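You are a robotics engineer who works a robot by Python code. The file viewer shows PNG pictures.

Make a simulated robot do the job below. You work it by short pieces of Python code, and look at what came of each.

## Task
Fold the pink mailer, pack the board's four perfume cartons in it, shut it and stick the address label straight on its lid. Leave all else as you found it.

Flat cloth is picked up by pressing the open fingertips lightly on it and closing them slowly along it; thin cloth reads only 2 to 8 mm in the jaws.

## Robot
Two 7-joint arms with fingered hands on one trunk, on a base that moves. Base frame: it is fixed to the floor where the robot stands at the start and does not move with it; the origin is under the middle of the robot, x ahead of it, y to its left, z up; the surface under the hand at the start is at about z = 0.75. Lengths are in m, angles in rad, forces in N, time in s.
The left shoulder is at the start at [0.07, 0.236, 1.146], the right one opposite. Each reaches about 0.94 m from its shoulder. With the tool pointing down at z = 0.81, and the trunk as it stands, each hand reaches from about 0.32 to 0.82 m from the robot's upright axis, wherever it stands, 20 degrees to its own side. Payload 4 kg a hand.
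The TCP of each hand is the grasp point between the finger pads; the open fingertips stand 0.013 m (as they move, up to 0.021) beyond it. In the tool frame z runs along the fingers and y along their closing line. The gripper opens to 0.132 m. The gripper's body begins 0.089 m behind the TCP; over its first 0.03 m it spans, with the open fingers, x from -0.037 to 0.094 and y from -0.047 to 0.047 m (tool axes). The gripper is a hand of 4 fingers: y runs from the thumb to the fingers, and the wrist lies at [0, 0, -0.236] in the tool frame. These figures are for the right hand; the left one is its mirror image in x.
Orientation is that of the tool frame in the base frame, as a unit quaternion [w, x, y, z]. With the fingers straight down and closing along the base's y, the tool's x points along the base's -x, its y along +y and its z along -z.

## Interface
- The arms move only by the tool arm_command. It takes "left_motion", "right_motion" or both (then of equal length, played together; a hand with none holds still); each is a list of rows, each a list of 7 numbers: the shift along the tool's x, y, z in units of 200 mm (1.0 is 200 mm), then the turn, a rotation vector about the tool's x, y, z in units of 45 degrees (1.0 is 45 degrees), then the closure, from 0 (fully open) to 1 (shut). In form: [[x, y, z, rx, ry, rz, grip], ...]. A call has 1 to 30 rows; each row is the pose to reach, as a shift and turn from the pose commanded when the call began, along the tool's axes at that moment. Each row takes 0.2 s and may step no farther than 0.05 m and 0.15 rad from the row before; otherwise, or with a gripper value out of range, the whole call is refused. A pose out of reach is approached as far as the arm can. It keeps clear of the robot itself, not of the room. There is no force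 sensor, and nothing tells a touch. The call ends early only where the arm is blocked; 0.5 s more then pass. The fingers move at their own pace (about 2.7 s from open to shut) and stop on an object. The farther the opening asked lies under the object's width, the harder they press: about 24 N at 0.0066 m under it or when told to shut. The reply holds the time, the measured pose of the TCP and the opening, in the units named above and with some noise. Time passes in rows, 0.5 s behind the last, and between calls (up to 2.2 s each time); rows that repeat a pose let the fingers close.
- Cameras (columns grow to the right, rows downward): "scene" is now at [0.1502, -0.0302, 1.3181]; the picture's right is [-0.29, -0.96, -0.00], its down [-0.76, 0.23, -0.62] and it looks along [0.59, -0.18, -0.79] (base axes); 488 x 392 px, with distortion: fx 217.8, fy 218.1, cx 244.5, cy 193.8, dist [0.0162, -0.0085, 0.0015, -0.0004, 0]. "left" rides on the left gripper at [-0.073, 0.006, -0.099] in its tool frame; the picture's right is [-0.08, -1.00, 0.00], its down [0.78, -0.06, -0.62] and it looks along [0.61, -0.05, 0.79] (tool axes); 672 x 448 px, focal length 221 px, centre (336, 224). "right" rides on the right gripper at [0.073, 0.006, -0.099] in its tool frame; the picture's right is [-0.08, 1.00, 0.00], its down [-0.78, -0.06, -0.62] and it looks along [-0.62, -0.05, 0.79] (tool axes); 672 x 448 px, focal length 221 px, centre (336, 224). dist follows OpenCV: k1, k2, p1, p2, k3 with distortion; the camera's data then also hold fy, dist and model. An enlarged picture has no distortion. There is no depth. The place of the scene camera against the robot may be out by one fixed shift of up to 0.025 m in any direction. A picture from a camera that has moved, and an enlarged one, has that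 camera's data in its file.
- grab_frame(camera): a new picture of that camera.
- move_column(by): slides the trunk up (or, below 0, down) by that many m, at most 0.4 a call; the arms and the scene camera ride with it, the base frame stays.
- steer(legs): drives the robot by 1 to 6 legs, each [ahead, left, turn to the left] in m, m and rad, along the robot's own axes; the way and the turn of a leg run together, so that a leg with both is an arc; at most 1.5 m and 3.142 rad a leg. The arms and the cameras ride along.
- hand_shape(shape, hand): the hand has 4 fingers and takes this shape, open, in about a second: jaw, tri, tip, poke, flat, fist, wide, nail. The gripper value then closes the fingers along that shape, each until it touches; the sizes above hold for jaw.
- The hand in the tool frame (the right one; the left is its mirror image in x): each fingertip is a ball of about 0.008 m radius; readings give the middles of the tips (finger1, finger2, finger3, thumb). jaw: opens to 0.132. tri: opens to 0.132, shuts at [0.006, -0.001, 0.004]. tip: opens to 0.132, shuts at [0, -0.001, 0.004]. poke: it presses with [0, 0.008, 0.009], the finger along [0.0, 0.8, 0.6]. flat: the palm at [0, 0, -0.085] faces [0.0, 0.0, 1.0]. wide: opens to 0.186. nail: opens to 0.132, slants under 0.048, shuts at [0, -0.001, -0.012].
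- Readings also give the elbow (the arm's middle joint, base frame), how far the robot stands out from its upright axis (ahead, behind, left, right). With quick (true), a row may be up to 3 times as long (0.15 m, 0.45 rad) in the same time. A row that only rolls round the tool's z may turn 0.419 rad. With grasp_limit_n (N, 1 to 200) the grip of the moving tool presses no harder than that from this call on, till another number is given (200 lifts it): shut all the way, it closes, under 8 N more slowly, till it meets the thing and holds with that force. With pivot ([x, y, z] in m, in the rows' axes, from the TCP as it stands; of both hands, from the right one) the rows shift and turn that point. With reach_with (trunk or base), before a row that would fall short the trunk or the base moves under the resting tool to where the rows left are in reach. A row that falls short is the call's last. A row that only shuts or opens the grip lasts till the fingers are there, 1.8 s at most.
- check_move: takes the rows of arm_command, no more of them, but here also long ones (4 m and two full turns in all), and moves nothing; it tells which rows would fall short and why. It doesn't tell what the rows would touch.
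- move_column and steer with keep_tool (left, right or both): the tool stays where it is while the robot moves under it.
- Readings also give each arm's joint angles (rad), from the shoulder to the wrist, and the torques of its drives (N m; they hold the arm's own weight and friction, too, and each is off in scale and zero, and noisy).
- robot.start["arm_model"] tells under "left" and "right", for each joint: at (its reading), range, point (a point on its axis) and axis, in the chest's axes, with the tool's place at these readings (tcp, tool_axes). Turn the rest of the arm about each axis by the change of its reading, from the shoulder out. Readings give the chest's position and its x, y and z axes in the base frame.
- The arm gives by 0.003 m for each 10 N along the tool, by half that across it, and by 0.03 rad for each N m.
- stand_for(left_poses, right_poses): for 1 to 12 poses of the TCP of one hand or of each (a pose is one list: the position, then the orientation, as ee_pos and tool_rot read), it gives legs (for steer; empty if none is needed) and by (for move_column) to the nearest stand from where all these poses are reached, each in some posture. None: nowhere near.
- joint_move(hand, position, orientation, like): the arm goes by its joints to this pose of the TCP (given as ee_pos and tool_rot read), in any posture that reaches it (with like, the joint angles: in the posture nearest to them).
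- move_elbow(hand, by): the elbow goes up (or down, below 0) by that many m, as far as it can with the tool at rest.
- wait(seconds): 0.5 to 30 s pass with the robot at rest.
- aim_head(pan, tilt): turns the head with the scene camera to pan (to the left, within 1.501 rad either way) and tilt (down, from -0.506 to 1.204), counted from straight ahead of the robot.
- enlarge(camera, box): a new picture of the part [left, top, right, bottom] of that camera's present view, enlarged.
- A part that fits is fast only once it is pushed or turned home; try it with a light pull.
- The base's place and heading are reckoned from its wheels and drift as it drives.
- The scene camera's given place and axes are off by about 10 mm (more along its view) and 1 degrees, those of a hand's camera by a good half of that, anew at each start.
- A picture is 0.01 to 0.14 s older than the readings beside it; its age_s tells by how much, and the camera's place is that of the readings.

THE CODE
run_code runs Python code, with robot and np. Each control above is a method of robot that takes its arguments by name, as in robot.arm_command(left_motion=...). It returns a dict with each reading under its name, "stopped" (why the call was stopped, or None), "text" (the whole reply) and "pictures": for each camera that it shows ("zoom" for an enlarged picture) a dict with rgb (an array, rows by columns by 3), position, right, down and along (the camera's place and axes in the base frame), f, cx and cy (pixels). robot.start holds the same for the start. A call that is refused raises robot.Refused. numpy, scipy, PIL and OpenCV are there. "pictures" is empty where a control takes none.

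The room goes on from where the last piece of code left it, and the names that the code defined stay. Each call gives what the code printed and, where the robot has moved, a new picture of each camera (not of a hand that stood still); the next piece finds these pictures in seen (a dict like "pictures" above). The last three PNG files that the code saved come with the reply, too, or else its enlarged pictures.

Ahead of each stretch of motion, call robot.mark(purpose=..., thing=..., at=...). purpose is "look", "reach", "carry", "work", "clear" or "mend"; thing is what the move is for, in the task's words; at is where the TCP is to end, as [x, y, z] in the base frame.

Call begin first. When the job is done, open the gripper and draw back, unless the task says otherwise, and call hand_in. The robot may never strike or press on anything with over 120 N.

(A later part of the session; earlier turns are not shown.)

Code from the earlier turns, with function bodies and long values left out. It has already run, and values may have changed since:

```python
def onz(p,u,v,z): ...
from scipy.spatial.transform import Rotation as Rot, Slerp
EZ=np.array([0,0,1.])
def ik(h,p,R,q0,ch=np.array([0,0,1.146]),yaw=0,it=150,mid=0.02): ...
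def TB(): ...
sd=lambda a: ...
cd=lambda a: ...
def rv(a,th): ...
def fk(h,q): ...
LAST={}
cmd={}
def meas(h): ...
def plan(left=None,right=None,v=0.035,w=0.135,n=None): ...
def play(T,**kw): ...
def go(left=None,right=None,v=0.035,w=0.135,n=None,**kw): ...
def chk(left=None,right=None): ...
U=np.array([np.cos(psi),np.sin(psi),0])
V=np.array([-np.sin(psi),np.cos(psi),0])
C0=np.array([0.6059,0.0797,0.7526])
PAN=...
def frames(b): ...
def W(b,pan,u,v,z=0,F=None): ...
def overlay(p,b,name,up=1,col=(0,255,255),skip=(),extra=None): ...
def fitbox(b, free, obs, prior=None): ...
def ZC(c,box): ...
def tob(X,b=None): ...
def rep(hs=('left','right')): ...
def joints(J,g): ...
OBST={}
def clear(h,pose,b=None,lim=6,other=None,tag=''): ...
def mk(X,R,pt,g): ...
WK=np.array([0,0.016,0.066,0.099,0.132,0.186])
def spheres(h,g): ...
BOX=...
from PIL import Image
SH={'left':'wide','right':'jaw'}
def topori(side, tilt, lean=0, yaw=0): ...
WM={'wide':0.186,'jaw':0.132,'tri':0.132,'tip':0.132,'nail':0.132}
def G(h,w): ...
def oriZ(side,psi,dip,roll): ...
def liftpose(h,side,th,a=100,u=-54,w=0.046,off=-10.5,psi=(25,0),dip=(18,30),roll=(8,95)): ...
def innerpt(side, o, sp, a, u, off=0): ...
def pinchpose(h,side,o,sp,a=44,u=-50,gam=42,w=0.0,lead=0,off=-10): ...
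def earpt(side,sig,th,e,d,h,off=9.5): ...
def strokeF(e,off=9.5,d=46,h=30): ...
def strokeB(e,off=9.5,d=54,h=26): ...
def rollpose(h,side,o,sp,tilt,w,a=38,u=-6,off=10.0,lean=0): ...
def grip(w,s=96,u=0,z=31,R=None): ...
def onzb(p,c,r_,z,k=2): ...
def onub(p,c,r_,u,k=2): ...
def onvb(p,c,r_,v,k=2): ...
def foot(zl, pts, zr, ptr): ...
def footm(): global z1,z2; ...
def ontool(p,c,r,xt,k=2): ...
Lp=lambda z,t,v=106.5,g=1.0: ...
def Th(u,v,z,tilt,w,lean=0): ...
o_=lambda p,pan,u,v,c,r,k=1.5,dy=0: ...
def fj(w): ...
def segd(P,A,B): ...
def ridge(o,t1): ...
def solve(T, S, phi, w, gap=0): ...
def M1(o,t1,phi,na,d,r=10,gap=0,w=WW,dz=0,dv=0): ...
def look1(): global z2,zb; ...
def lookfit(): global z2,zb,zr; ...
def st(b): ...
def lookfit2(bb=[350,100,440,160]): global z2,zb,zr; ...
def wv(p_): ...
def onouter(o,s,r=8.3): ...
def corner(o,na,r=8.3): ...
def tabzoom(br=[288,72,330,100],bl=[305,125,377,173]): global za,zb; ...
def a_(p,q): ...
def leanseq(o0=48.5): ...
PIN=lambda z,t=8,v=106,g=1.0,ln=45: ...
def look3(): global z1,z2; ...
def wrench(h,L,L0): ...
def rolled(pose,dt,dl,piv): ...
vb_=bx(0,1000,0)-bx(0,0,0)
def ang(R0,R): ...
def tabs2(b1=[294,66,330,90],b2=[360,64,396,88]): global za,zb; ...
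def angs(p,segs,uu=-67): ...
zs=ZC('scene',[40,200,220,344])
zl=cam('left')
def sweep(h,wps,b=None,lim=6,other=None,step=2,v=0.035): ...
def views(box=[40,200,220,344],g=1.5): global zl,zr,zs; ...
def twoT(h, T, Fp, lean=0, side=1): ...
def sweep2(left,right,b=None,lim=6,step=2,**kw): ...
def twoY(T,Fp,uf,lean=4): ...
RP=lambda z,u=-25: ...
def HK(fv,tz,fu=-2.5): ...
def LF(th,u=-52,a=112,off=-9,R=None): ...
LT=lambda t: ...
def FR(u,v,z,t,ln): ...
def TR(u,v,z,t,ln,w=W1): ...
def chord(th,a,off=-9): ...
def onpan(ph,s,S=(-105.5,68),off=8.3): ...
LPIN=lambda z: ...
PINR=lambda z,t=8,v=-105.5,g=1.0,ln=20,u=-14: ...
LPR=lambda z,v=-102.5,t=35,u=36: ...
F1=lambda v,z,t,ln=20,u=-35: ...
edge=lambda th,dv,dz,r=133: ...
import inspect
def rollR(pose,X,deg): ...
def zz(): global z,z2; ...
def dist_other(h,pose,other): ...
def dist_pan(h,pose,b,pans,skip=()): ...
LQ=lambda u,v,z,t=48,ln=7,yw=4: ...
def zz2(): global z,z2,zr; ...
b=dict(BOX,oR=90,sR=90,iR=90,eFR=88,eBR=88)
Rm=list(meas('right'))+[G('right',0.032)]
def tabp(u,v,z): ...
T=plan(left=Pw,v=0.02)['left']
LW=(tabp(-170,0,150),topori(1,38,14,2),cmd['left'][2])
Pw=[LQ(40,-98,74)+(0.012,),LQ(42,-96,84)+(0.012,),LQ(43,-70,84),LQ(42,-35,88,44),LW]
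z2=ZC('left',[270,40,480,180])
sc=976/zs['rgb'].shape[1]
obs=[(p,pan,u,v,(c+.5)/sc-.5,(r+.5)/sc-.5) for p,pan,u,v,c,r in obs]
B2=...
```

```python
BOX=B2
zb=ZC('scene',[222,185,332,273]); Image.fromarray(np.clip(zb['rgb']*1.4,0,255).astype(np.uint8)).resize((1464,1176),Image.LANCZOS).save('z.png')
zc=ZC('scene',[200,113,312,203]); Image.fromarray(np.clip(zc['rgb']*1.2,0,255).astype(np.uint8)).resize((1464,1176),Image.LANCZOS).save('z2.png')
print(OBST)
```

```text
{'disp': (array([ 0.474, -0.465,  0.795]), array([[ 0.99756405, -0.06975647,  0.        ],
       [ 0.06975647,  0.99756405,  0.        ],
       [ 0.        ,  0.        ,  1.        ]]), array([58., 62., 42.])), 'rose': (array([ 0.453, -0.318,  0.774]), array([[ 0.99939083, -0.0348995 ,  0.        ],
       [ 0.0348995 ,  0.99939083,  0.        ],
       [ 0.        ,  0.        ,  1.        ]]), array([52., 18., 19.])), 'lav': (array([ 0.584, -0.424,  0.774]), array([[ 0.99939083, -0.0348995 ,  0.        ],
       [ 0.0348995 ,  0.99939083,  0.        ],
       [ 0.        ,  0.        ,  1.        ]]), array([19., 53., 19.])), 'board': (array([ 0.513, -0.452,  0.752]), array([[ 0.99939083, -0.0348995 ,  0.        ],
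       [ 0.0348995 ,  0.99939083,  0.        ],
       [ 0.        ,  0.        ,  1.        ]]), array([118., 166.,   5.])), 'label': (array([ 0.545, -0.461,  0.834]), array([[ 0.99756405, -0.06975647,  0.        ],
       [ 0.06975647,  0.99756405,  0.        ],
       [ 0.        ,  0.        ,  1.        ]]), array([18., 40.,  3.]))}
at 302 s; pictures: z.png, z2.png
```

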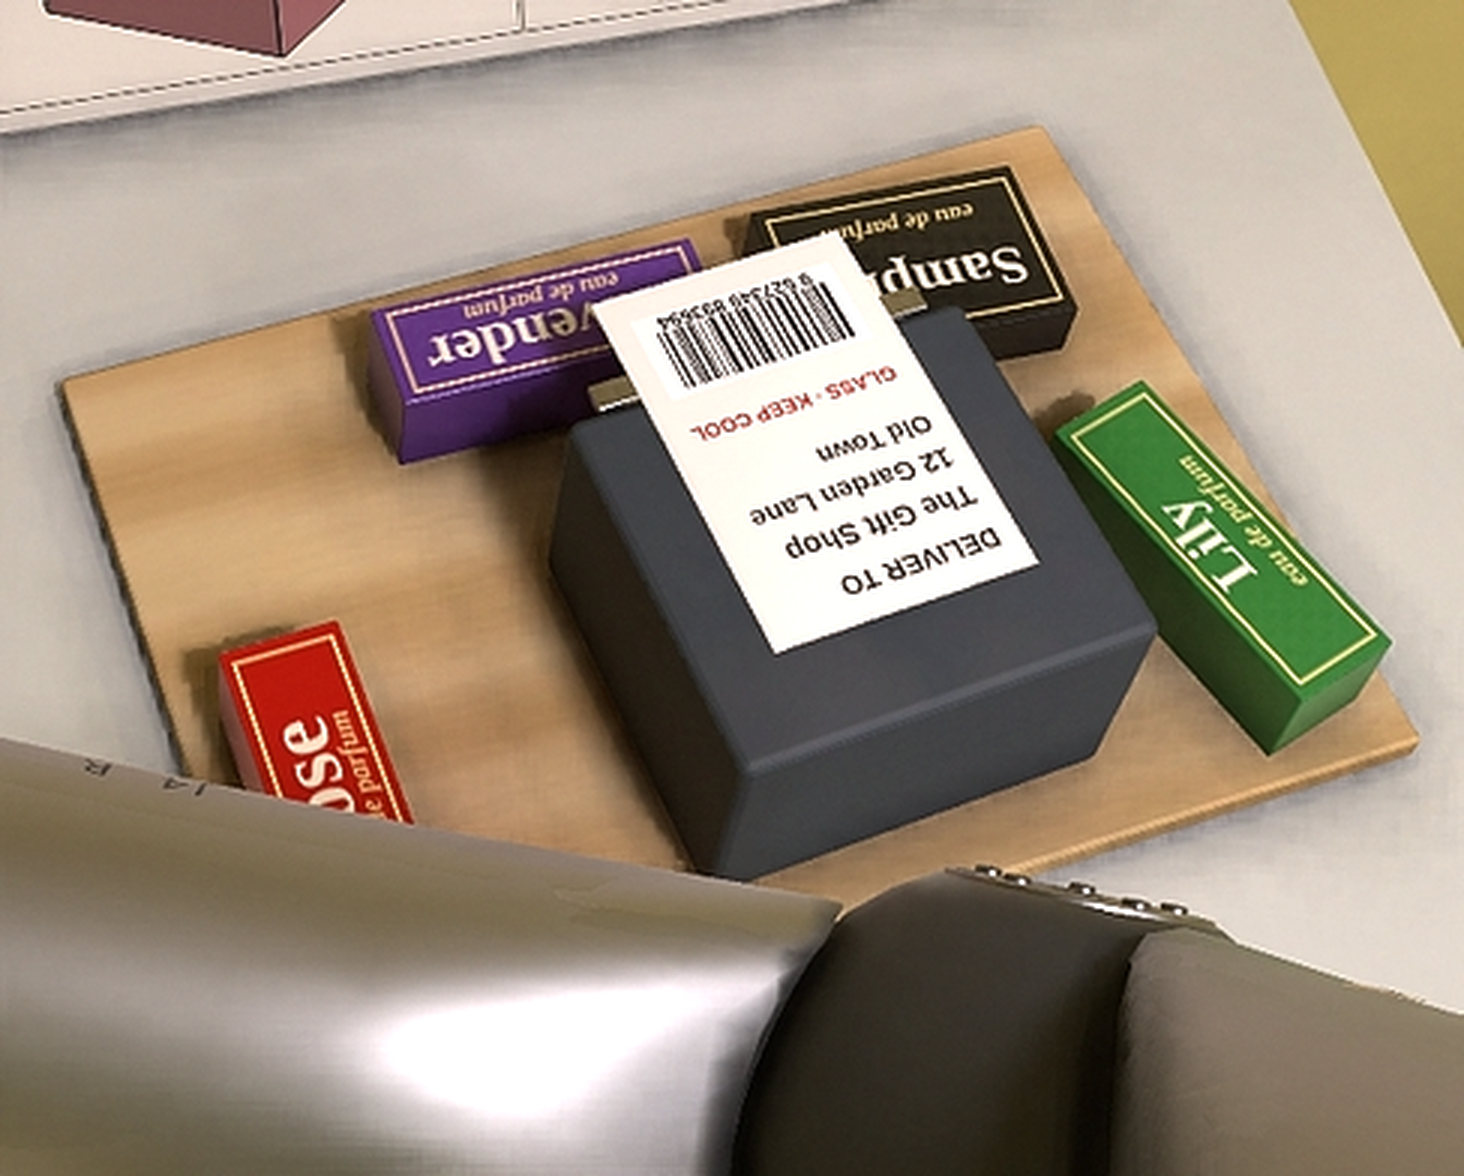

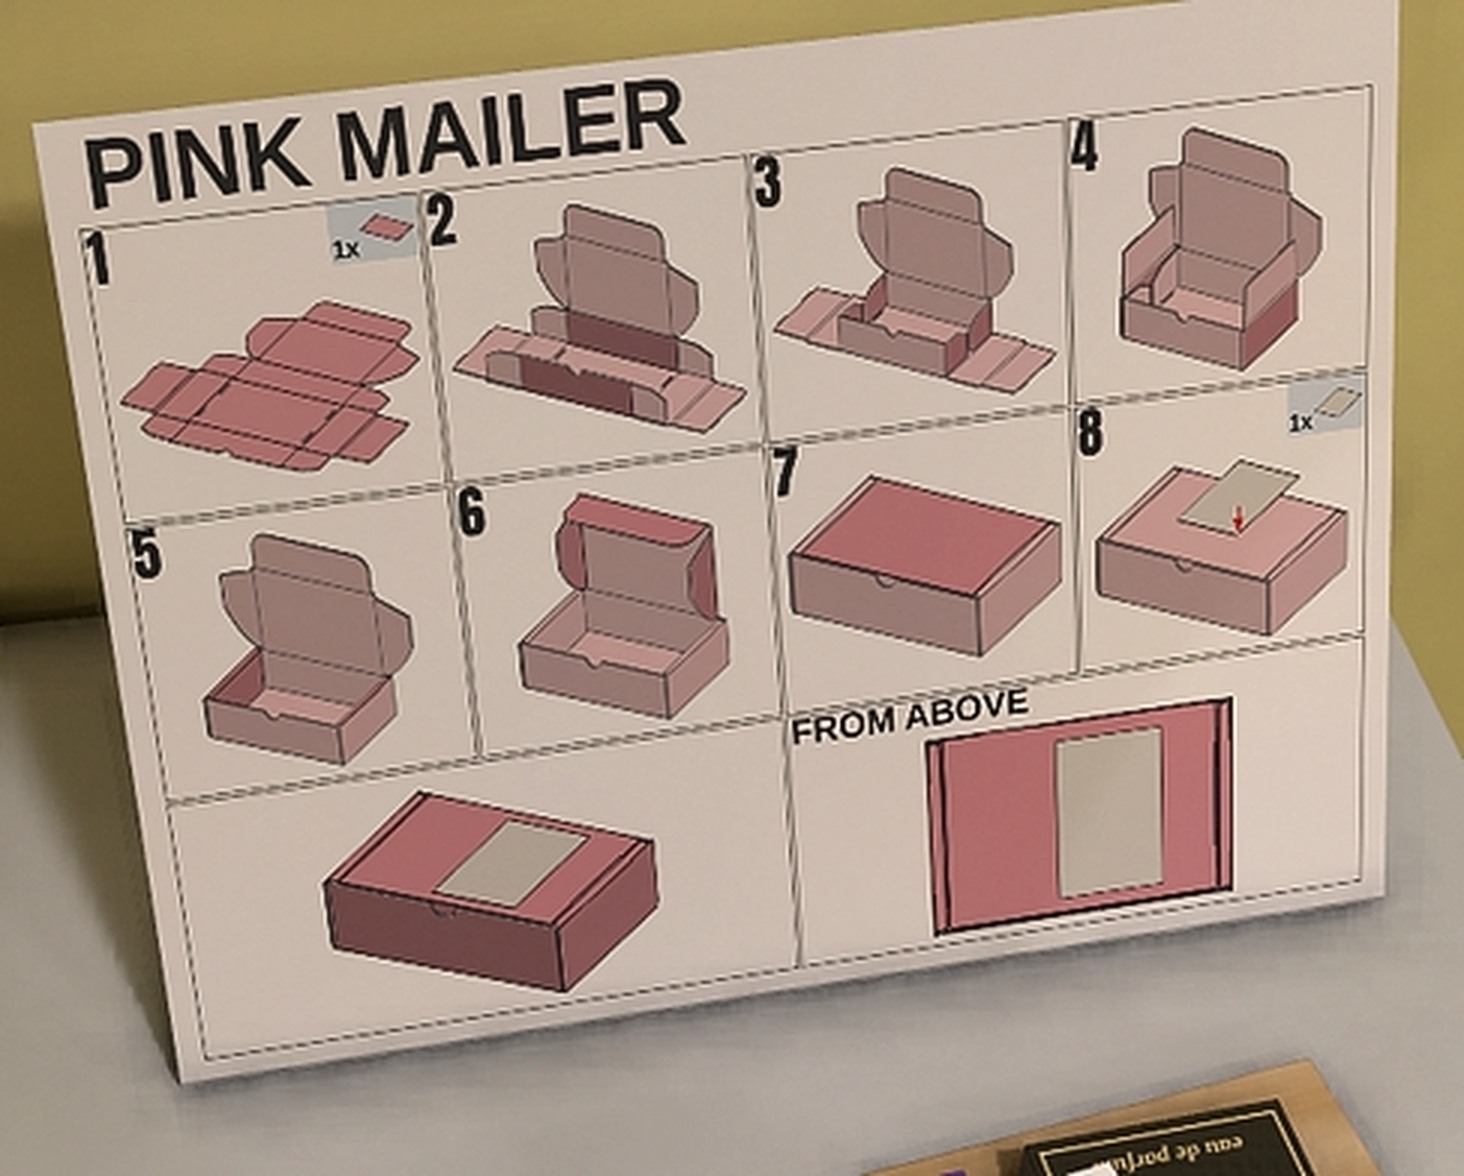

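```python
def P3(p,c,r,zv,k=3): return onz(p,(c+.5)/k,(r+.5)/k,zv)
def hgt(p,top,bot,zb_,k=3):
    Xb=P3(p,*bot,zb_,k); hs=np.linspace(0,0.12,1201); e=[np.linalg.norm(P3(p,*top,zb_+h,k)[:2]-Xb[:2]) for h in hs]; i=np.argmin(e); return round(hs[i],4),round(e[i],4),np.round(Xb,4)
print('board thick',hgt(zb,(1418,738),(1412,752),0.7504))
ZBD=0.7574
print('lav',hgt(zb,(405,403),(400,463),ZBD)); print('lily',hgt(zb,(1301,702),(1269,753),ZBD)); print('samp',hgt(zb,(1078,305),(1063,348),ZBD)); print('disp',hgt(zb,(1156,628),(1092,762),ZBD))
for n,pts,h in (('rose',[(221,654),(337,620),(412,822)],0.034),('lav',[(371,311),(690,240),(405,403)],0.034),('lily',[(1057,432),(1142,380),(1392,645),(1301,702)],0.034),('samp',[(752,213),(1008,166),(1078,305)],0.02),('board',[(62,381),(1040,126),(1418,738)],0),('disp',[(572,425),(962,303),(1156,628),(746,772)],0.075),('label',[(589,305),(838,233),(1040,564),(776,654)],0.076),('bar',[(589,386),(920,290),(928,308),(598,408)],0.076)):
    X=np.array([P3(zb,c,r,ZBD+h) for c,r in pts]); print(n,np.round(X[:,:2],4).tolist(),[round(float(np.linalg.norm(X[i+1]-X[i])),4) for i in range(len(X)-1)],[round(float(np.degrees(np.arctan2(*(X[i+1]-X[i])[1::-1]))),1) for i in range(len(X)-1)])
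print('card foot',np.round(P3(zc,182,1083,0.7504),3),np.round(P3(zc,1386,897,0.7504),3))
print(LAST['robot x, y, heading'],LAST['chest position'],LAST['trunk travel left (down, up)'])
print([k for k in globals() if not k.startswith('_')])
```

```text
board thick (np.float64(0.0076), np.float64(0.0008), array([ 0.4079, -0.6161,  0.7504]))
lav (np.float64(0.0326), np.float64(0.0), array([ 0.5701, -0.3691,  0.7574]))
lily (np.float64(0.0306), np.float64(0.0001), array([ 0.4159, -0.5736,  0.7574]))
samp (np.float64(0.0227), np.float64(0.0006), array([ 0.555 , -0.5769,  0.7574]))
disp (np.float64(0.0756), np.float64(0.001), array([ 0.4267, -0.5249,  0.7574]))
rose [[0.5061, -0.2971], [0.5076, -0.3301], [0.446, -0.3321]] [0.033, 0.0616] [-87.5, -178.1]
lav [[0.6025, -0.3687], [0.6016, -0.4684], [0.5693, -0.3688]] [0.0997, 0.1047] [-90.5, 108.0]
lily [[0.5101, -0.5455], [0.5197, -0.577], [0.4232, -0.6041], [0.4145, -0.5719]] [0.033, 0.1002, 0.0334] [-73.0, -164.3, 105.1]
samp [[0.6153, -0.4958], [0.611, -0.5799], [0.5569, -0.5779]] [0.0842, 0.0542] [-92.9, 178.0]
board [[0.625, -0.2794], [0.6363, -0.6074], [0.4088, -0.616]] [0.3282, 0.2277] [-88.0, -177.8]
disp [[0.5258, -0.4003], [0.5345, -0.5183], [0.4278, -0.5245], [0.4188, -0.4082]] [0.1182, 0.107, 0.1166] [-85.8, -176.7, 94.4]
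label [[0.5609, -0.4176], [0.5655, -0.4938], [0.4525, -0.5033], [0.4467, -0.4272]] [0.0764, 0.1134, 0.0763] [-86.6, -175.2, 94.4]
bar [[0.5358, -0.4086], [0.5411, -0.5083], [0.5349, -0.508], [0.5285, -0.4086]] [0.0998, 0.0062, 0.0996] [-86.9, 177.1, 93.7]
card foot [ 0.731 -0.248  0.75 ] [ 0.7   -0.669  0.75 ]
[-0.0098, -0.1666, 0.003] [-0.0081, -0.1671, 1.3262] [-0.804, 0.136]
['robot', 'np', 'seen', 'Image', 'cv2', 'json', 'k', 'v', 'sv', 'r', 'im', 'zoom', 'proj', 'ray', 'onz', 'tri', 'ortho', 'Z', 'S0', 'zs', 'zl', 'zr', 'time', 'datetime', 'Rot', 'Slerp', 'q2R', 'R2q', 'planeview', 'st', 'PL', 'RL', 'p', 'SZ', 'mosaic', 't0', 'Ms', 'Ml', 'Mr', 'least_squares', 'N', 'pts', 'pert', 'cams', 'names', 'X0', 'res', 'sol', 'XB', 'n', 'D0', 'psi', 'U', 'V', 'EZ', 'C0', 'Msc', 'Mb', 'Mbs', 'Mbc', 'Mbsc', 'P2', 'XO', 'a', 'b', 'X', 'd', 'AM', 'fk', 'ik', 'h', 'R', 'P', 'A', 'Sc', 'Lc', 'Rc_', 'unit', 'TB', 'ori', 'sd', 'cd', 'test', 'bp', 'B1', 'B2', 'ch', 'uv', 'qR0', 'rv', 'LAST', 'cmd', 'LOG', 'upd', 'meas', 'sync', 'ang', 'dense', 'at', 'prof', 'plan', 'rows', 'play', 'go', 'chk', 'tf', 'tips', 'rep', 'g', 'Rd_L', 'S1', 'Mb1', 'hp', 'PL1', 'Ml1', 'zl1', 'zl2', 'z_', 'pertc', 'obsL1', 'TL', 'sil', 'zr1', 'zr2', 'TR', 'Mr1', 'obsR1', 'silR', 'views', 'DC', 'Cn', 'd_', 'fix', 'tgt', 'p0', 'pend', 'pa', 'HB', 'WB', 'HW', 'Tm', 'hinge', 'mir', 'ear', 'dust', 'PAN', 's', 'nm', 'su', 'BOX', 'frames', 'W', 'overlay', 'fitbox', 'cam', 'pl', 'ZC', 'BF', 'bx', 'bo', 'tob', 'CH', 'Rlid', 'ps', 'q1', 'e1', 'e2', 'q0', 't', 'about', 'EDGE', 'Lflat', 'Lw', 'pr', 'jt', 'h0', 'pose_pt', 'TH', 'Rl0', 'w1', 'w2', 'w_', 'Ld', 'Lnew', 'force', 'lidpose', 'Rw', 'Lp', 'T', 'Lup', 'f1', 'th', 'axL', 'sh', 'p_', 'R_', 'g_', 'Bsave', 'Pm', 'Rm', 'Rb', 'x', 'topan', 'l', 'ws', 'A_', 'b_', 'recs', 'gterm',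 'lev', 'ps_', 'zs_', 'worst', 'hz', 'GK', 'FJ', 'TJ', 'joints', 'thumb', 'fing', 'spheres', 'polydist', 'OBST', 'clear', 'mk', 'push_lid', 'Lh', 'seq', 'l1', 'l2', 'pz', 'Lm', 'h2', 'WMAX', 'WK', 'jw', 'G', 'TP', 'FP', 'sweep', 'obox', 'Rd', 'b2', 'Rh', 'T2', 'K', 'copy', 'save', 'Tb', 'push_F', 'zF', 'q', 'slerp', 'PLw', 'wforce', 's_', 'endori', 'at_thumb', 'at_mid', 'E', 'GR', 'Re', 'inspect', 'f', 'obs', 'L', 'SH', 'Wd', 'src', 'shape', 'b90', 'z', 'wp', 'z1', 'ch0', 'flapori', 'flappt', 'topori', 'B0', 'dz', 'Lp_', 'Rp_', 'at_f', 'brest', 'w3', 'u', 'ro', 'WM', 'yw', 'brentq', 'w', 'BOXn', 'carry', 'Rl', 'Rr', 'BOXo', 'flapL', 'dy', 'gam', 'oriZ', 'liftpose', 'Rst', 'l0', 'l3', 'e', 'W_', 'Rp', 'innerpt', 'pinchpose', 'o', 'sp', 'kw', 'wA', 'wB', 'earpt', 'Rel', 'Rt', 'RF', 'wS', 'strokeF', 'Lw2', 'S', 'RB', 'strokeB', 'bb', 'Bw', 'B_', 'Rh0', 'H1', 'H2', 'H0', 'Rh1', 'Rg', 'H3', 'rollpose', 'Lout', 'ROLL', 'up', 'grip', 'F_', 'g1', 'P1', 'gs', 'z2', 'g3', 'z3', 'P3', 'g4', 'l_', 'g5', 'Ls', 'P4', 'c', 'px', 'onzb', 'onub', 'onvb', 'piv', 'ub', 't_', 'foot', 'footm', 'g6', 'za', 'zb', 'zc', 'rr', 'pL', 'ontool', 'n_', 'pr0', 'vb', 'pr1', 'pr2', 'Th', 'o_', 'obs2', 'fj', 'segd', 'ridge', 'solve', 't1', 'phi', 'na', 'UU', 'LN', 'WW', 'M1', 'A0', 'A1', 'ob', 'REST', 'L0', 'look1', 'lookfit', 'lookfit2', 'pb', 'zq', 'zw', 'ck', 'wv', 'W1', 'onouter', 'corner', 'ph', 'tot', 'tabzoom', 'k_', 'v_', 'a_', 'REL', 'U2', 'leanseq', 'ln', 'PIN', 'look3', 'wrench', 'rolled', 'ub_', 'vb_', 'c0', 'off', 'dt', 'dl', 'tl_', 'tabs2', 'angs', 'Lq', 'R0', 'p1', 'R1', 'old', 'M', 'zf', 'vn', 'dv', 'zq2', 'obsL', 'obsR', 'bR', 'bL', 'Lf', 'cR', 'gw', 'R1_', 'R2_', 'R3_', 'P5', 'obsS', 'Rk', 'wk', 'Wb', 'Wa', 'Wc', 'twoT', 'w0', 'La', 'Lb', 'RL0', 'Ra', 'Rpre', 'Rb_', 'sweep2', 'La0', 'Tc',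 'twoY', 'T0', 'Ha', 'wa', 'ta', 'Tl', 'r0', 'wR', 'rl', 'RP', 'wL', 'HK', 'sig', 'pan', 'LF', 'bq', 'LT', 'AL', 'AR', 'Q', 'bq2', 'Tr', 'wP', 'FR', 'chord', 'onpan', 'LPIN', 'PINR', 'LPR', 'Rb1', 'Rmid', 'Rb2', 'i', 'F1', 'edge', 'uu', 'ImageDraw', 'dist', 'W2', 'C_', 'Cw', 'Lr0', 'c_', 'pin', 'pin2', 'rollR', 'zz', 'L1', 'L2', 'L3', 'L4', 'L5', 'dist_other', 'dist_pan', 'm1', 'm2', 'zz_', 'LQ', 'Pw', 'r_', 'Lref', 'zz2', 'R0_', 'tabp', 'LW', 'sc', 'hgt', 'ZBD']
at 302 s; pictures: none, as the robot has not moved
```

```python
print([j['range'] for j in robot.start['arm_model']['right']['joints']] if 'joints' in robot.start['arm_model']['right'] else robot.start['arm_model']['right'])
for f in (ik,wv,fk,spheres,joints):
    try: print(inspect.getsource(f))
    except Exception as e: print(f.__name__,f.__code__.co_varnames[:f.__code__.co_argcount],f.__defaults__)
for w_ in (0.033,0.06,0.1,0.12):
    nm,X,rr=spheres('right',G('right',w_)); print(w_,[(n,np.round(x*1000).astype(int).tolist(),round(float(r))) for n,x,r in zip(nm,X,rr) if n[:2] in('f2','th')])
nm,X,rr=spheres('right',G('right',0.1)); print([(n,np.round(x*1000).astype(int).tolist(),round(float(r))) for n,x,r in zip(nm,X,rr) if n[:2] not in('f1','f3','f2','th')])
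print(WK,WM,SH)
```

```text
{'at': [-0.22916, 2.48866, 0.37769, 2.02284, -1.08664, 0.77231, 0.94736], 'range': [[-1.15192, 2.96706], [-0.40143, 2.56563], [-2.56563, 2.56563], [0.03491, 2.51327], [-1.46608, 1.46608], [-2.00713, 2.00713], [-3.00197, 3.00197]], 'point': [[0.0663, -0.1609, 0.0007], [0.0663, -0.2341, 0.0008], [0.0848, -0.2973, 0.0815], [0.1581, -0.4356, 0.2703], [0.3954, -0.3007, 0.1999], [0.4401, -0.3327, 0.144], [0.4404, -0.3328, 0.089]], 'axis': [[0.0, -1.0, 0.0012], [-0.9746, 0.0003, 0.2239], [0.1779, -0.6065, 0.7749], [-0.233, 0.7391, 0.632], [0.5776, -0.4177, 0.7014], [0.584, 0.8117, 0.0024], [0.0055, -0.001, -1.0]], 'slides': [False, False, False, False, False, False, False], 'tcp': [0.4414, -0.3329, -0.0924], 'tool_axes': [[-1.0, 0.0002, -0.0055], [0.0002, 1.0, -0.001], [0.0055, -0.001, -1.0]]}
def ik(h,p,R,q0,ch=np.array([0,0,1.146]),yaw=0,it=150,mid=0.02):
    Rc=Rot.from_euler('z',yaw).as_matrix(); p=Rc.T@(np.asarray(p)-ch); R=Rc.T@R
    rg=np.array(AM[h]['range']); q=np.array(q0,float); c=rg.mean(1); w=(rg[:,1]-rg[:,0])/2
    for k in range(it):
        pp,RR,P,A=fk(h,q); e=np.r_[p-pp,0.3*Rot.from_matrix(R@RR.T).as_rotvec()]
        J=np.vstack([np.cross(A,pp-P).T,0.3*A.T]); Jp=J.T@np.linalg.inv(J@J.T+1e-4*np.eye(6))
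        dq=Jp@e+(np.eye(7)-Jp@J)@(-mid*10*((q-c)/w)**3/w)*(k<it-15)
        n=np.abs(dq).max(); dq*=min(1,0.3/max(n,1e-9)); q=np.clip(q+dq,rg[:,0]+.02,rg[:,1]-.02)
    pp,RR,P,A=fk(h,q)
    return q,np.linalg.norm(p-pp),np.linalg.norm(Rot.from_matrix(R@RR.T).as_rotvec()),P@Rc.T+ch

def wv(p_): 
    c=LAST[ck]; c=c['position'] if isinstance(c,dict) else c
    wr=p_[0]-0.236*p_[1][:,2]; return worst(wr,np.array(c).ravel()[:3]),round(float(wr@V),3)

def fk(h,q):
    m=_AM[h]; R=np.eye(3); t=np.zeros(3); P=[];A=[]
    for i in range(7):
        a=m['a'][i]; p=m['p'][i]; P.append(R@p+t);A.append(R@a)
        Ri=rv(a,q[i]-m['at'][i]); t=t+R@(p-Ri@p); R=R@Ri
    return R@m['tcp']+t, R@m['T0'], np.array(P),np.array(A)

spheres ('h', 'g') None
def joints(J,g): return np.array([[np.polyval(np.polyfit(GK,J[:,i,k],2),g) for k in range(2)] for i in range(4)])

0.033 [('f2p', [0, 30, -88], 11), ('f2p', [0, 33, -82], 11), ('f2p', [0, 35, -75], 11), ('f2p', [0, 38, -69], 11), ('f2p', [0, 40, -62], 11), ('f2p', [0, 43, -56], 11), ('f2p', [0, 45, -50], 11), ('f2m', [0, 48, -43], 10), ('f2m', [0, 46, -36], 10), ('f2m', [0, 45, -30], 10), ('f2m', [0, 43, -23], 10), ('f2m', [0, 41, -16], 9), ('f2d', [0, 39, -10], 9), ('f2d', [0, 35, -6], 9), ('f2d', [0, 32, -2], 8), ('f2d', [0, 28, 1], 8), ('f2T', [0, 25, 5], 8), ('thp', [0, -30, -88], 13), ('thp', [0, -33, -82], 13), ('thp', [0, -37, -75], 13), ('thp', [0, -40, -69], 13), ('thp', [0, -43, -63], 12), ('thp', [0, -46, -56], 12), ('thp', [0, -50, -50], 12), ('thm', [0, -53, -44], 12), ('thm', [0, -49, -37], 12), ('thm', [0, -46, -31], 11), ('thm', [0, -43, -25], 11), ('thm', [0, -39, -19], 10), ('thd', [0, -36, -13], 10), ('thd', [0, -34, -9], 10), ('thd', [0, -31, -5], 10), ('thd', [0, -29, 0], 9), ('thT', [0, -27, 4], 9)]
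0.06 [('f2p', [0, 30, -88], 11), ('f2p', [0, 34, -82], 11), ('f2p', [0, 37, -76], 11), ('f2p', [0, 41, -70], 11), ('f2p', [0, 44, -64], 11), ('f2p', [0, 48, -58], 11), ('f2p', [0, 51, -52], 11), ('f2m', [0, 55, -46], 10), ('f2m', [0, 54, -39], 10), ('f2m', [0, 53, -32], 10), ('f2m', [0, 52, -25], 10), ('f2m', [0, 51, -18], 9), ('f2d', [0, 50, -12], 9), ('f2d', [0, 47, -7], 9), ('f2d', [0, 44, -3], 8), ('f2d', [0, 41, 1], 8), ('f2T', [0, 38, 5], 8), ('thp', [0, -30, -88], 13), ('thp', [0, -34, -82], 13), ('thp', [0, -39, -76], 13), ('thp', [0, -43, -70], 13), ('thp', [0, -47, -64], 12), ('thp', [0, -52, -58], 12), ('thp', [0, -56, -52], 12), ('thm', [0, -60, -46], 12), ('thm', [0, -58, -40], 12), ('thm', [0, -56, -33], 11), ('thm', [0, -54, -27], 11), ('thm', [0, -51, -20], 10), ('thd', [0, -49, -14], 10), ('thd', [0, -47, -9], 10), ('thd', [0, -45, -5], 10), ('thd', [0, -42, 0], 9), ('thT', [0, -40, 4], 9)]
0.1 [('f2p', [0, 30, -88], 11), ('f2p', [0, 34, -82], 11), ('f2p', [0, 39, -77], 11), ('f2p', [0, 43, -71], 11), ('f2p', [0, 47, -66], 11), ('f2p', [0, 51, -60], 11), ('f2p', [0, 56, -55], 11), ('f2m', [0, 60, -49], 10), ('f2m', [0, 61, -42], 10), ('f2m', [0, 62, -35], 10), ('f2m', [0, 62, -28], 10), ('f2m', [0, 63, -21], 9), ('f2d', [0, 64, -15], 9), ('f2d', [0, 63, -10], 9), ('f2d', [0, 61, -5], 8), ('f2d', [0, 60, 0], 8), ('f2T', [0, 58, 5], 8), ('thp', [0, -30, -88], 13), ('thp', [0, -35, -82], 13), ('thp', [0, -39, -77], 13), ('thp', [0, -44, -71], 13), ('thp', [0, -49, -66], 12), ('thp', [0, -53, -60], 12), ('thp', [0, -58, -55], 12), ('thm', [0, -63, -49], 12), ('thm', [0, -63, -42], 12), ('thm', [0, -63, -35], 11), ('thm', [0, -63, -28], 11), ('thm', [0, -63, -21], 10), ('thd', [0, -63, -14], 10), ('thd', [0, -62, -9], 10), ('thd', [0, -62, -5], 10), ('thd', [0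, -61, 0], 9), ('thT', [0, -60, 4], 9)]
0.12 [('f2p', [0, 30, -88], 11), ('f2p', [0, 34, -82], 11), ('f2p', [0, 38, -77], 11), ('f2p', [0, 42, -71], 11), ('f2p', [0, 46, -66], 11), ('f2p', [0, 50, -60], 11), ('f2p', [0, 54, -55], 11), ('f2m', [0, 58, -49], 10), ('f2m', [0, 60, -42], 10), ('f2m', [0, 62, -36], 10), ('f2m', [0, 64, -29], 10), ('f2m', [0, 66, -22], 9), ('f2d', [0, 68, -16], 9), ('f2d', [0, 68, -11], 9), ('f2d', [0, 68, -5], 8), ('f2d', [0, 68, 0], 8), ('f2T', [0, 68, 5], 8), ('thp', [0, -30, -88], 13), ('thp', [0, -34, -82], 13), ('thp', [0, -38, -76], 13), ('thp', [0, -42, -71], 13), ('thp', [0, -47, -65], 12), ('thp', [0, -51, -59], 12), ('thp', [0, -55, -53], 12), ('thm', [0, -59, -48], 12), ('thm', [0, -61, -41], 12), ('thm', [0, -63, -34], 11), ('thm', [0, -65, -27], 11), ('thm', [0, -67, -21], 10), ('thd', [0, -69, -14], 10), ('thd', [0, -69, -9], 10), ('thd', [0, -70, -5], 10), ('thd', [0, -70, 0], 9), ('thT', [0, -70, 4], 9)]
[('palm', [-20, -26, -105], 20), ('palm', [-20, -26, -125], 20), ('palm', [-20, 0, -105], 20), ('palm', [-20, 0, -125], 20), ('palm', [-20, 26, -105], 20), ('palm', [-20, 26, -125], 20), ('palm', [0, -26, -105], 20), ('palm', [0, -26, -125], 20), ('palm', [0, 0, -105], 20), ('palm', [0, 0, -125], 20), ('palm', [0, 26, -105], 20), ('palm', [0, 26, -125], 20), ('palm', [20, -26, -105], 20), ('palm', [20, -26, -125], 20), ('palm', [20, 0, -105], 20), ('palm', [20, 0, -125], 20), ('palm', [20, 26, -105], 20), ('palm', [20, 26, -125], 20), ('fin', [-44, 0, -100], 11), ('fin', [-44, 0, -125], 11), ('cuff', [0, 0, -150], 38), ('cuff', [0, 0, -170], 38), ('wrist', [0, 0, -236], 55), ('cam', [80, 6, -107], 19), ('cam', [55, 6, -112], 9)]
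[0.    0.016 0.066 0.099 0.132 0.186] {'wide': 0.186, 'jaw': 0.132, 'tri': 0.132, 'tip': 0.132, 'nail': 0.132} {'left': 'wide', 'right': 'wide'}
at 302 s; pictures: none, as the robot has not moved
```

```python
Rz=lambda d: rv(EZ,np.radians(d))
CART={'rose':dict(c=np.array([0.4569,-0.3153]),a=1.9,s=(100,33,33)),'lav':dict(c=np.array([0.5855,-0.4186]),a=89.5,s=(100,33,33)),
      'lily':dict(c=np.array([0.4669,-0.5746]),a=15.5,s=(100,33,33)),'samp':dict(c=np.array([0.586,-0.537]),a=87.5,s=(84,54,22))}
def setobst(names):
    for n in list(CART): OBST.pop(n,None)
    for n in names:
        c=CART[n]; OBST[n]=(np.r_[c['c'],c.get('zb',ZBD)+c['s'][2]/2000],Rz(c['a']),np.array(c['s'])/2)
OBST['disp']=(np.array([0.4767,-0.4628,0.795]),Rz(4),np.array([54.5,59.5,38.]))
OBST['label']=(np.array([0.5064,-0.4605,0.8335]),Rz(4.3),np.array([57.,38.5,1.]))
OBST['bar']=(np.array([0.535,-0.4584,0.830]),Rz(3.5),np.array([4.,50,4.]))
OBST['board']=(np.array([0.5169,-0.4477,0.7537]),Rz(2.1),np.array([114.,164,3.7]))
def downori(ydeg,lean=0):
    y=np.array([cd(ydeg),sd(ydeg),0]); z=-EZ; x=np.cross(y,z); R=np.c_[x,y,z]
    return rv(y,np.radians(-lean))@R   # lean: wrist toward tool +x (camera side)
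R_=downori(90,10); print(R_.round(2))
def ikr(pose,h='right',q0=None):
    q,e1,e2,P=ik(h,pose[0],pose[1],q0 if q0 is not None else LAST[h+'_joint angles'],np.array(LAST['chest position']),LAST['robot x, y, heading'][2])
    return np.round(q,2),round(e1*1000,1),round(np.degrees(e2),1),np.round(P[3],3)
def grasp(n,ydeg,lean=0,dx=0,dy=0,hz=19,w=0.116):
    c=CART[n]; R=downori(ydeg,lean); R0=downori(ydeg)
    X=np.r_[c['c'],c.get('zb',ZBD)+hz/1000]+R0[:,0]*dx/1000+R0[:,1]*dy/1000
    return mk(X,R,[0,0,0.0045],G('right',w))
BT=dict(BOX,u=-108,v=-150,yaw=0)
GP={'rose':grasp('rose',1.9,8,3),'lav':grasp('lav',89.5,-4,-1),'lily':grasp('lily',15.5,-3),'samp':grasp('samp',-2.5,0,-13,hz=14,w=0.07)}
rem=list(CART)
for n in ('rose','lav','lily','samp'):
    setobst(rem); rem.remove(n)
    print(n,ikr(GP[n]))
    for dz in (0,0.02,0.04,0.06): clear('right',(GP[n][0]+EZ*dz,GP[n][1],GP[n][2]),BT,14)
setobst([])
def place(u,v,z,lean=0,dx=0,w=0.112,b=None):
    b=b or BOX; yd=90+psi_+b['yaw']; R=downori(yd,lean); R0=downori(yd)
    return mk(W(b,'base',u,v)+EZ*z/1000+R0[:,0]*dx/1000,R,[0,0,0.0045],G('right',w))
psi_=np.degrees(np.arctan2(U[1],U[0])); print(psi_)
for p in (place(40,-8,20,8,3,b=BT),place(4,0,20,-4,-1,b=BT),place(-32,8,20,-3,b=BT),place(4,0,48,0,-13,0.07,b=BT)):
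    print(ikr(p))
    for dz in (0,0.03,0.06,0.09): clear('right',(p[0]+EZ*dz,p[1],p[2]),BT,14)
setobst(list(CART))
```

```text
[[-0.98  0.    0.17]
 [ 0.    1.   -0.  ]
 [-0.17  0.   -0.98]]
rose (array([ 0.12,  0.12, -0.46,  1.67,  0.15, -1.79,  0.27]), np.float64(0.0), np.float64(0.0), array([ 0.13 , -0.428,  0.987]))
 [4, -256, 28] f1T-board:7 f2T-board:11 f3T-board:14 thT-board:12 f1T-rose:10 f2d-rose:8 f3d-rose:8 thd-rose:8
 [4, -256, 48] f1T-rose:11 f2T-rose:9 f3T-rose:11 thT-rose:10
 [4, -256, 68] 
 [4, -256, 88] 
lav (array([ 1.23,  0.41, -1.73,  0.86, -1.2 , -0.01,  0.48]), np.float64(0.0), np.float64(0.0), array([ 0.37 , -0.51 ,  1.212]))
 [146, -347, 28] f1T-board:12 f2T-board:11 f3T-board:9 thT-board:10 thm-label:13 f1d-lav:9 f2d-lav:8 f3T-lav:10 thd-lav:8 thd-samp:-1
 [146, -347, 48] thm-label:12 f1T-lav:10 f2T-lav:9 f3T-lav:10 thT-lav:10 thT-samp:10
 [146, -347, 68] thd-label:12
 [146, -347, 88] thT-label:11
lily (array([ 0.18,  0.03,  0.49,  1.55, -0.11, -1.77, -0.65]), np.float64(0.0), np.float64(0.0), array([ 0.15 , -0.426,  0.991]))
 [44, -516, 28] f1d-disp:8 f1T-board:12 f2T-board:11 f3T-board:9 thT-board:11 f1d-lily:9 f2d-lily:8 f3T-lily:9 thd-lily:8 f3d-samp:12
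 [44, -516, 48] f1d-disp:8 f1T-lily:11 f2T-lily:9 f3T-lily:10 thT-lily:10
 [44, -516, 68] f1d-disp:8
 [44, -516, 88] f1T-disp:8
samp (array([ 0.49,  0.18,  0.32,  1.05, -0.62, -1.58,  0.3 ]), np.float64(0.0), np.float64(0.0), array([ 0.247, -0.471,  1.042]))
 [159, -478, 23] f1T-table:12 f2T-table:12 f3T-table:12 thT-table:12 f1T-board:5 f2T-board:5 f3T-board:5 thT-board:5 f1T-samp:8 f2T-samp:8 f3T-samp:8 thT-samp:9
 [159, -478, 43] f1T-samp:12 f2T-samp:12 f3T-samp:12 thT-samp:13
 [159, -478, 63] 
 [159, -478, 83] 
-6.53
(array([ 0.5 , -0.2 , -0.66,  1.07, -0.65, -1.47, -0.13]), np.float64(0.0), np.float64(0.0), array([ 0.243, -0.313,  1.044]))
 [36, -8, 24] f1T-base:8 f2T-base:12 thT-base:11 f3T-B:3 f3m-lid:11 fin-lid:5 f1T-table:11 f2T-table:14 thT-table:14
 [36, -8, 54] f3T-B:6 f3d-lid:8 fin-lid:9
 [36, -8, 84] f3T-lid:9 fin-lid:12 fin-tuck:13
 [36, -8, 114] f3T-lid:13
(array([ 0.48, -0.33, -0.44,  0.96, -0.64, -1.6 , -0.27]), np.float64(0.0), np.float64(0.0), array([ 0.235, -0.277,  1.053]))
 [5, 0, 24] f1T-base:13 f2T-base:12 f3T-base:10 thT-base:11 f2T-table:14 f3T-table:12 thT-table:14
 [5, 0, 54] 
 [5, 0, 84] 
 [5, 0, 114] 
(array([ 0.35, -0.31, -0.54,  1.14, -0.45, -1.65, -0.39]), np.float64(0.0), np.float64(0.0), array([ 0.196, -0.279,  1.031]))
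 [-32, 8, 24] f1T-base:13 f2T-base:12 f3T-base:10 thT-base:11 f1T-F:7 f2T-table:14 f3T-table:12 thT-table:14
 [-32, 8, 54] f1T-F:9
 [-32, 8, 84] 
 [-32, 8, 114] 
(array([ 0.44, -0.31, -0.49,  1.12, -0.46, -1.66, -0.42]), np.float64(0.0), np.float64(0.0), array([ 0.223, -0.281,  1.044]))
 [17, 0, 52] fin-lid:13
 [17, 0, 83] 
 [17, 0, 112] 
 [17, 0, 142]
at 302 s; pictures: none, as the robot has not moved
```

```python
pin=PINR(34.5,u=-18,v=-105,t=7)
def moved(pose,b0,b1):
    M0=frames(b0)['base']; M1=frames(b1)['base']; D=M1@np.linalg.inv(M0)
    Rw=TB()@D[:3,:3]@TB().T; x=TB().T@(pose[0]-C0)*1000; x=D[:3,:3]@x+D[:3,3]
    return (C0+TB()@x/1000,Rw@pose[1],pose[2])
pin1=moved(pin,BOX,BT)
print(np.round(tob(pin[0]),1),np.round(tob(cmd['right'][0]),1),np.round(tob(pin1[0],BT),1),ikr(pin1))
robot.mark(purpose='reach',thing='pink mailer',at=list(map(float,pin[0])))
T=plan(right=[pin],n=2)['right']; T=[(p[0],p[1],1.0) for p in T]+[pin]*3
play({'right':T},grasp_limit_n=8)
rep(('right',))
robot.mark(purpose='carry',thing='pink mailer',at=list(map(float,pin1[0])))
go(right=[pin1],v=0.02)
BOX=dict(BT)
rep(); views([70,195,250,339])
```

```text
[ -19.  -105.3   37.3] [ -21.4 -113.2   37.4] [ -19.  -105.3   37.3] (array([ 0.2 ,  0.21, -0.78,  1.75, -0.57, -1.41, -0.05]), np.float64(0.0), np.float64(0.0), array([ 0.151, -0.452,  0.994]))
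right t=304.4 tcp(box) [ -18.1 -106.    37.8] err [ 1.  -0.6  0.5] rot [-0.34  0.34 -0.15] w 0.0056 elb [ 0.261 -0.363  1.041] q [ 0.58 -0.03 -1.17  1.4  -1.05 -1.3   0.75]
   tool [[23.0, 8.1, 4.7], [-0.5, 8.6, 4.2], [-23.4, 10.3, 6.2], [0.3, -14.0, 3.3]]
   box [[-38.1, -96.5, 26.7], [-16.1, -97.0, 35.0], [6.1, -96.1, 41.0], [-17.3, -119.5, 33.0]] tq [13.86, -7.35, 3.88, 6.74, 0.5, -0.19, -0.03]
left t=306.5 tcp(box) [-62.1 150.5 150.4] err [-0.1  0.5  0.4] rot [-0.25  0.22  0.22] w 0.0307 elb [0.13  0.397 1.237] q [ 0.5   1.31 -0.89  1.9  -0.83  0.21  0.39]
   tool [[-22.6, 23.1, 4.7], [-0.1, 23.2, 5.2], [22.6, 23.8, 4.8], [-0.4, -24.8, 2.5]]
   box [[-82.8, 126.1, 156.9], [-60.8, 129.1, 160.8], [-38.9, 132.3, 165.7], [-61.9, 168.4, 133.1]] tq [12.3, 14.75, 10.26, 3.11, 0.85, 0.55, 0.23]
right t=306.5 tcp(box) [ -18.7 -106.    38. ] err [ 0.3 -0.6  0.7] rot [-0.33  0.49  0.28] w 0.0064 elb [ 0.239 -0.47   1.035] q [ 0.5   0.26 -1.    1.66 -1.23 -1.25  0.8 ]
   tool [[22.4, 7.0, 4.9], [-0.5, 8.6, 4.2], [-23.0, 9.5, 5.1], [0.3, -14.0, 3.3]]
   box [[-38.2, -97.7, 26.8], [-16.9, -97.0, 35.2], [4.6, -96.8, 42.0], [-17.8, -119.5, 33.2]] tq [14.01, -3.14, 4.51, 6.36, 0.54, -0.27, -0.04]
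at 307 s; pictures: scene, right, s.png, r.png, l.png
```

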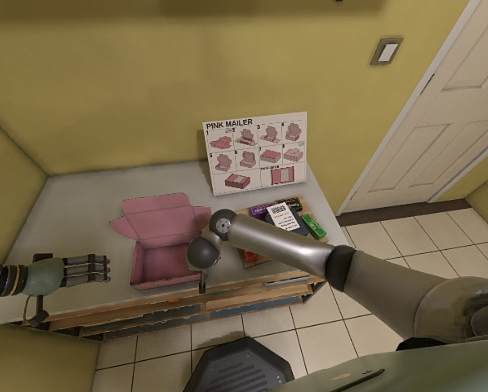

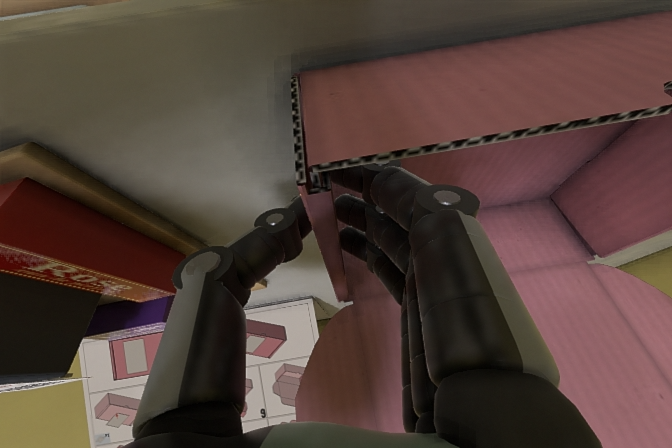

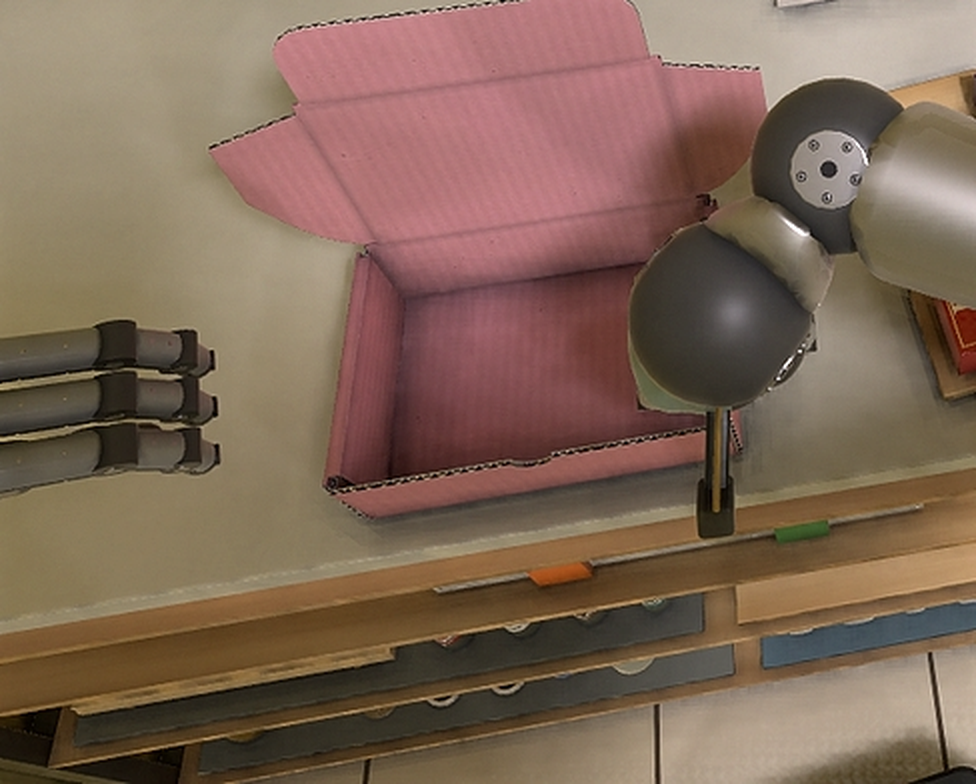

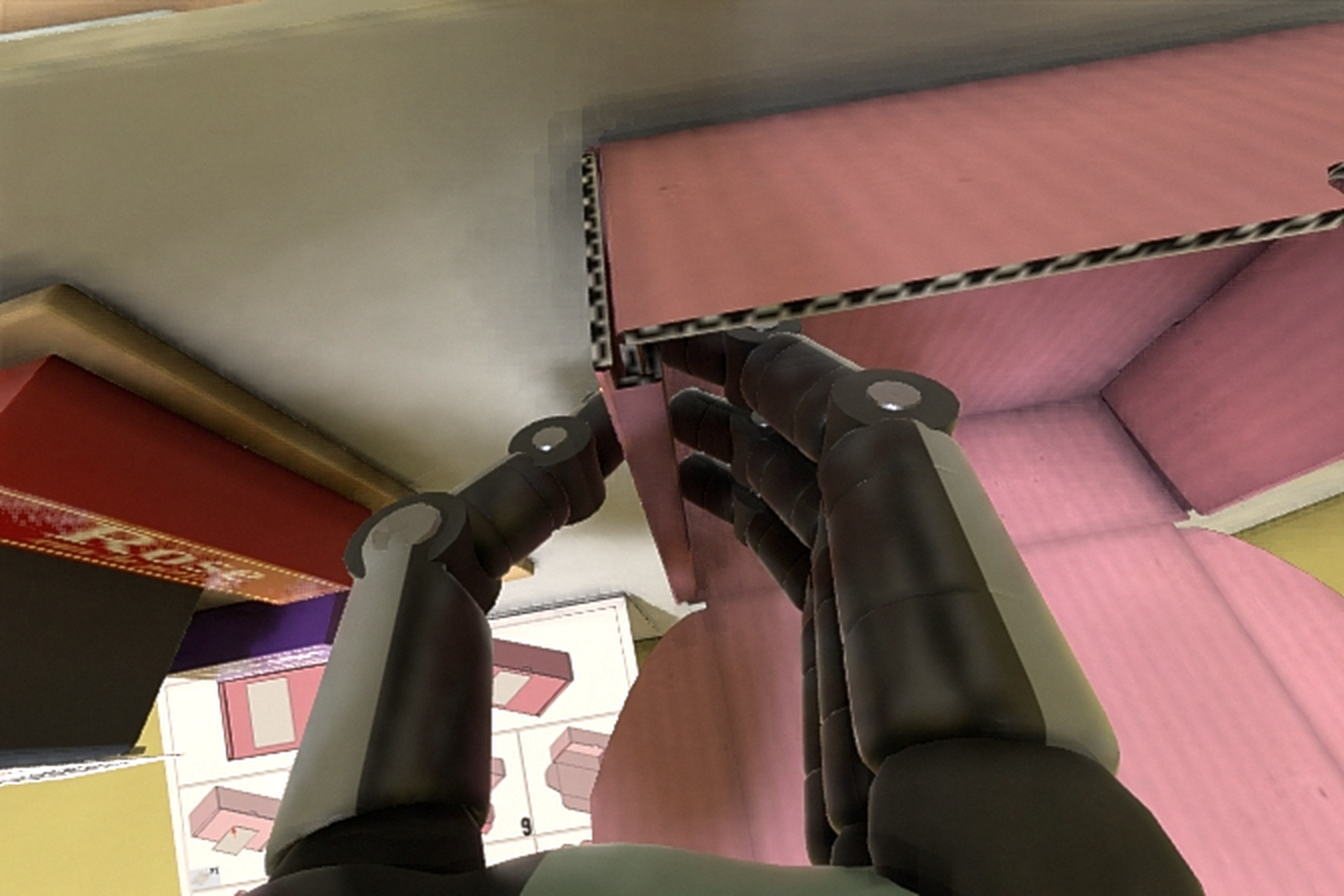

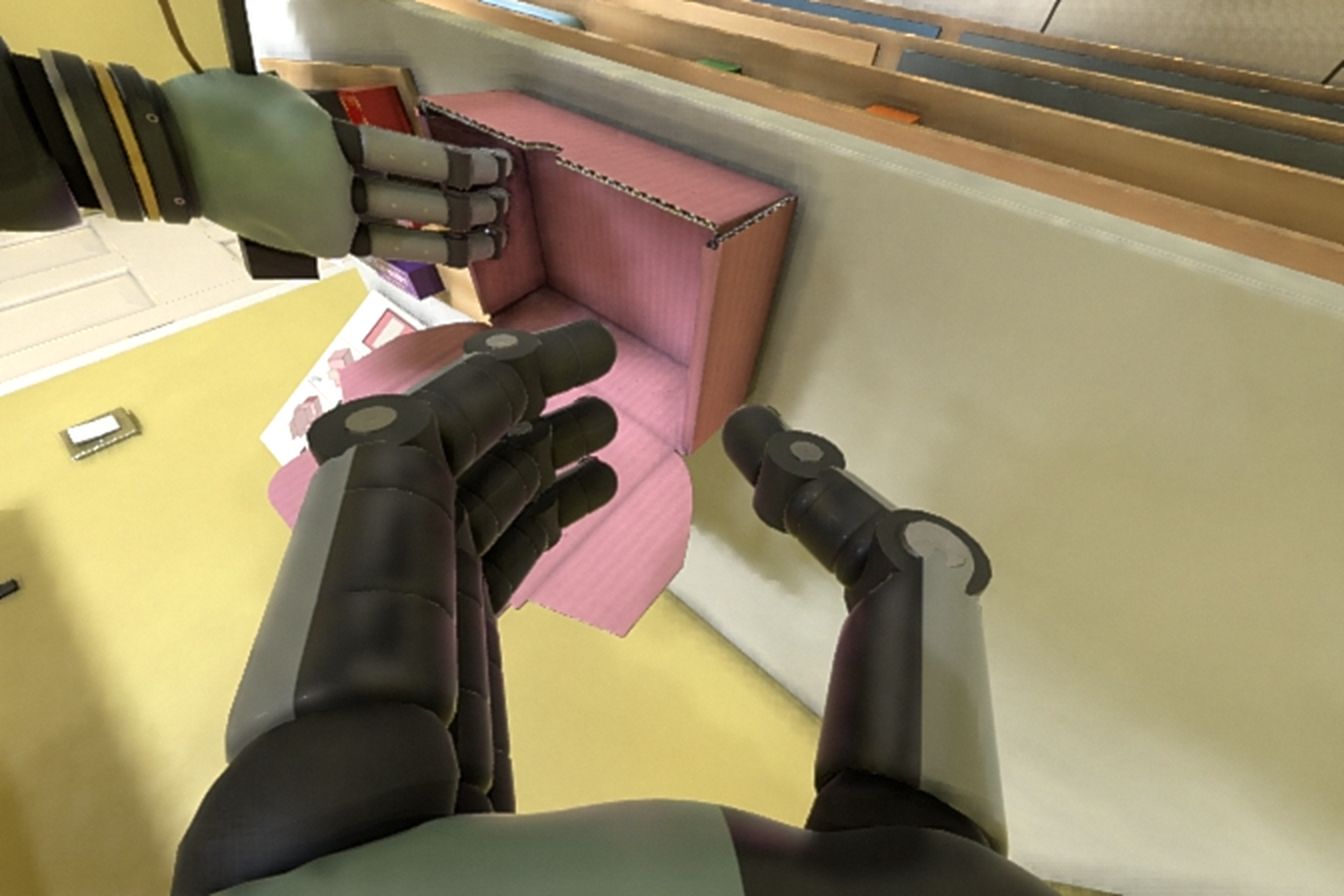

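```python
p0,R0_,_=cmd['right']
g1=G('right',0.04)
up1=(p0+EZ*0.07-vb_*0.004,R0_,g1)
pre=(GP['rose'][0]+EZ*0.065,GP['rose'][1],G('right',0.12))
mid=((up1[0]+pre[0])/2+EZ*0.02,Rot.from_rotvec(Rot.from_matrix(pre[1]@R0_.T).as_rotvec()*0.35).as_matrix()@R0_,G('right',0.10))
cmd['right'][2]=g1
T=plan(right=[up1+(0.025,),mid,pre],v=0.035)['right']
for p in T: clear('right',p,BOX,8)
robot.mark(purpose='clear',thing='pink mailer',at=list(map(float,up1[0])))
play({'right':[(p0,R0_,g1)]+T[:3]})
robot.mark(purpose='reach',thing='Rose perfume carton',at=list(map(float,pre[0])))
play({'right':T[3:]})
rep(('right',)); views([90,185,330,378])
```

```text
[-19, -106, 49] 
 [-19, -107, 74] 
 [-19, -109, 98] 
 [-18, -117, 109] 
 [-16, -129, 111] 
 [-14, -141, 113] 
 [-12, -153, 115] 
 [-10, -165, 117] 
 [-8, -177, 119] 
 [-7, -188, 118] 
 [-5, -199, 114] 
 [-3, -209, 110] 
 [-2, -220, 107] 
 [0, -230, 103] 
 [2, -240, 99] 
 [4, -251, 95] 
 [4, -256, 93] 
right t=313.5 tcp(box) [   5.9 -256.8   94.3] err [ 1.5 -1.   1. ] rot [-0.22  0.2   0.2 ] w 0.0906 elb [ 0.13  -0.402  0.986] q [ 0.12  0.01 -0.29  1.83 -0.24 -1.99  0.47]
   tool [[23.3, 55.9, 5.9], [0.5, 56.5, 5.8], [-23.2, 56.5, 5.9], [0.1, -56.9, 3.9]]
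   box [[57.8, -226.4, 84.9], [61.8, -248.6, 88.3], [65.3, -271.8, 91.5], [-50.3, -265.7, 90.7]] tq [11.68, -2.94, -0.29, 7.48, 0.13, -0.18, -0.01]
at 314 s; pictures: scene, right, s.png, r.png, l.png
```

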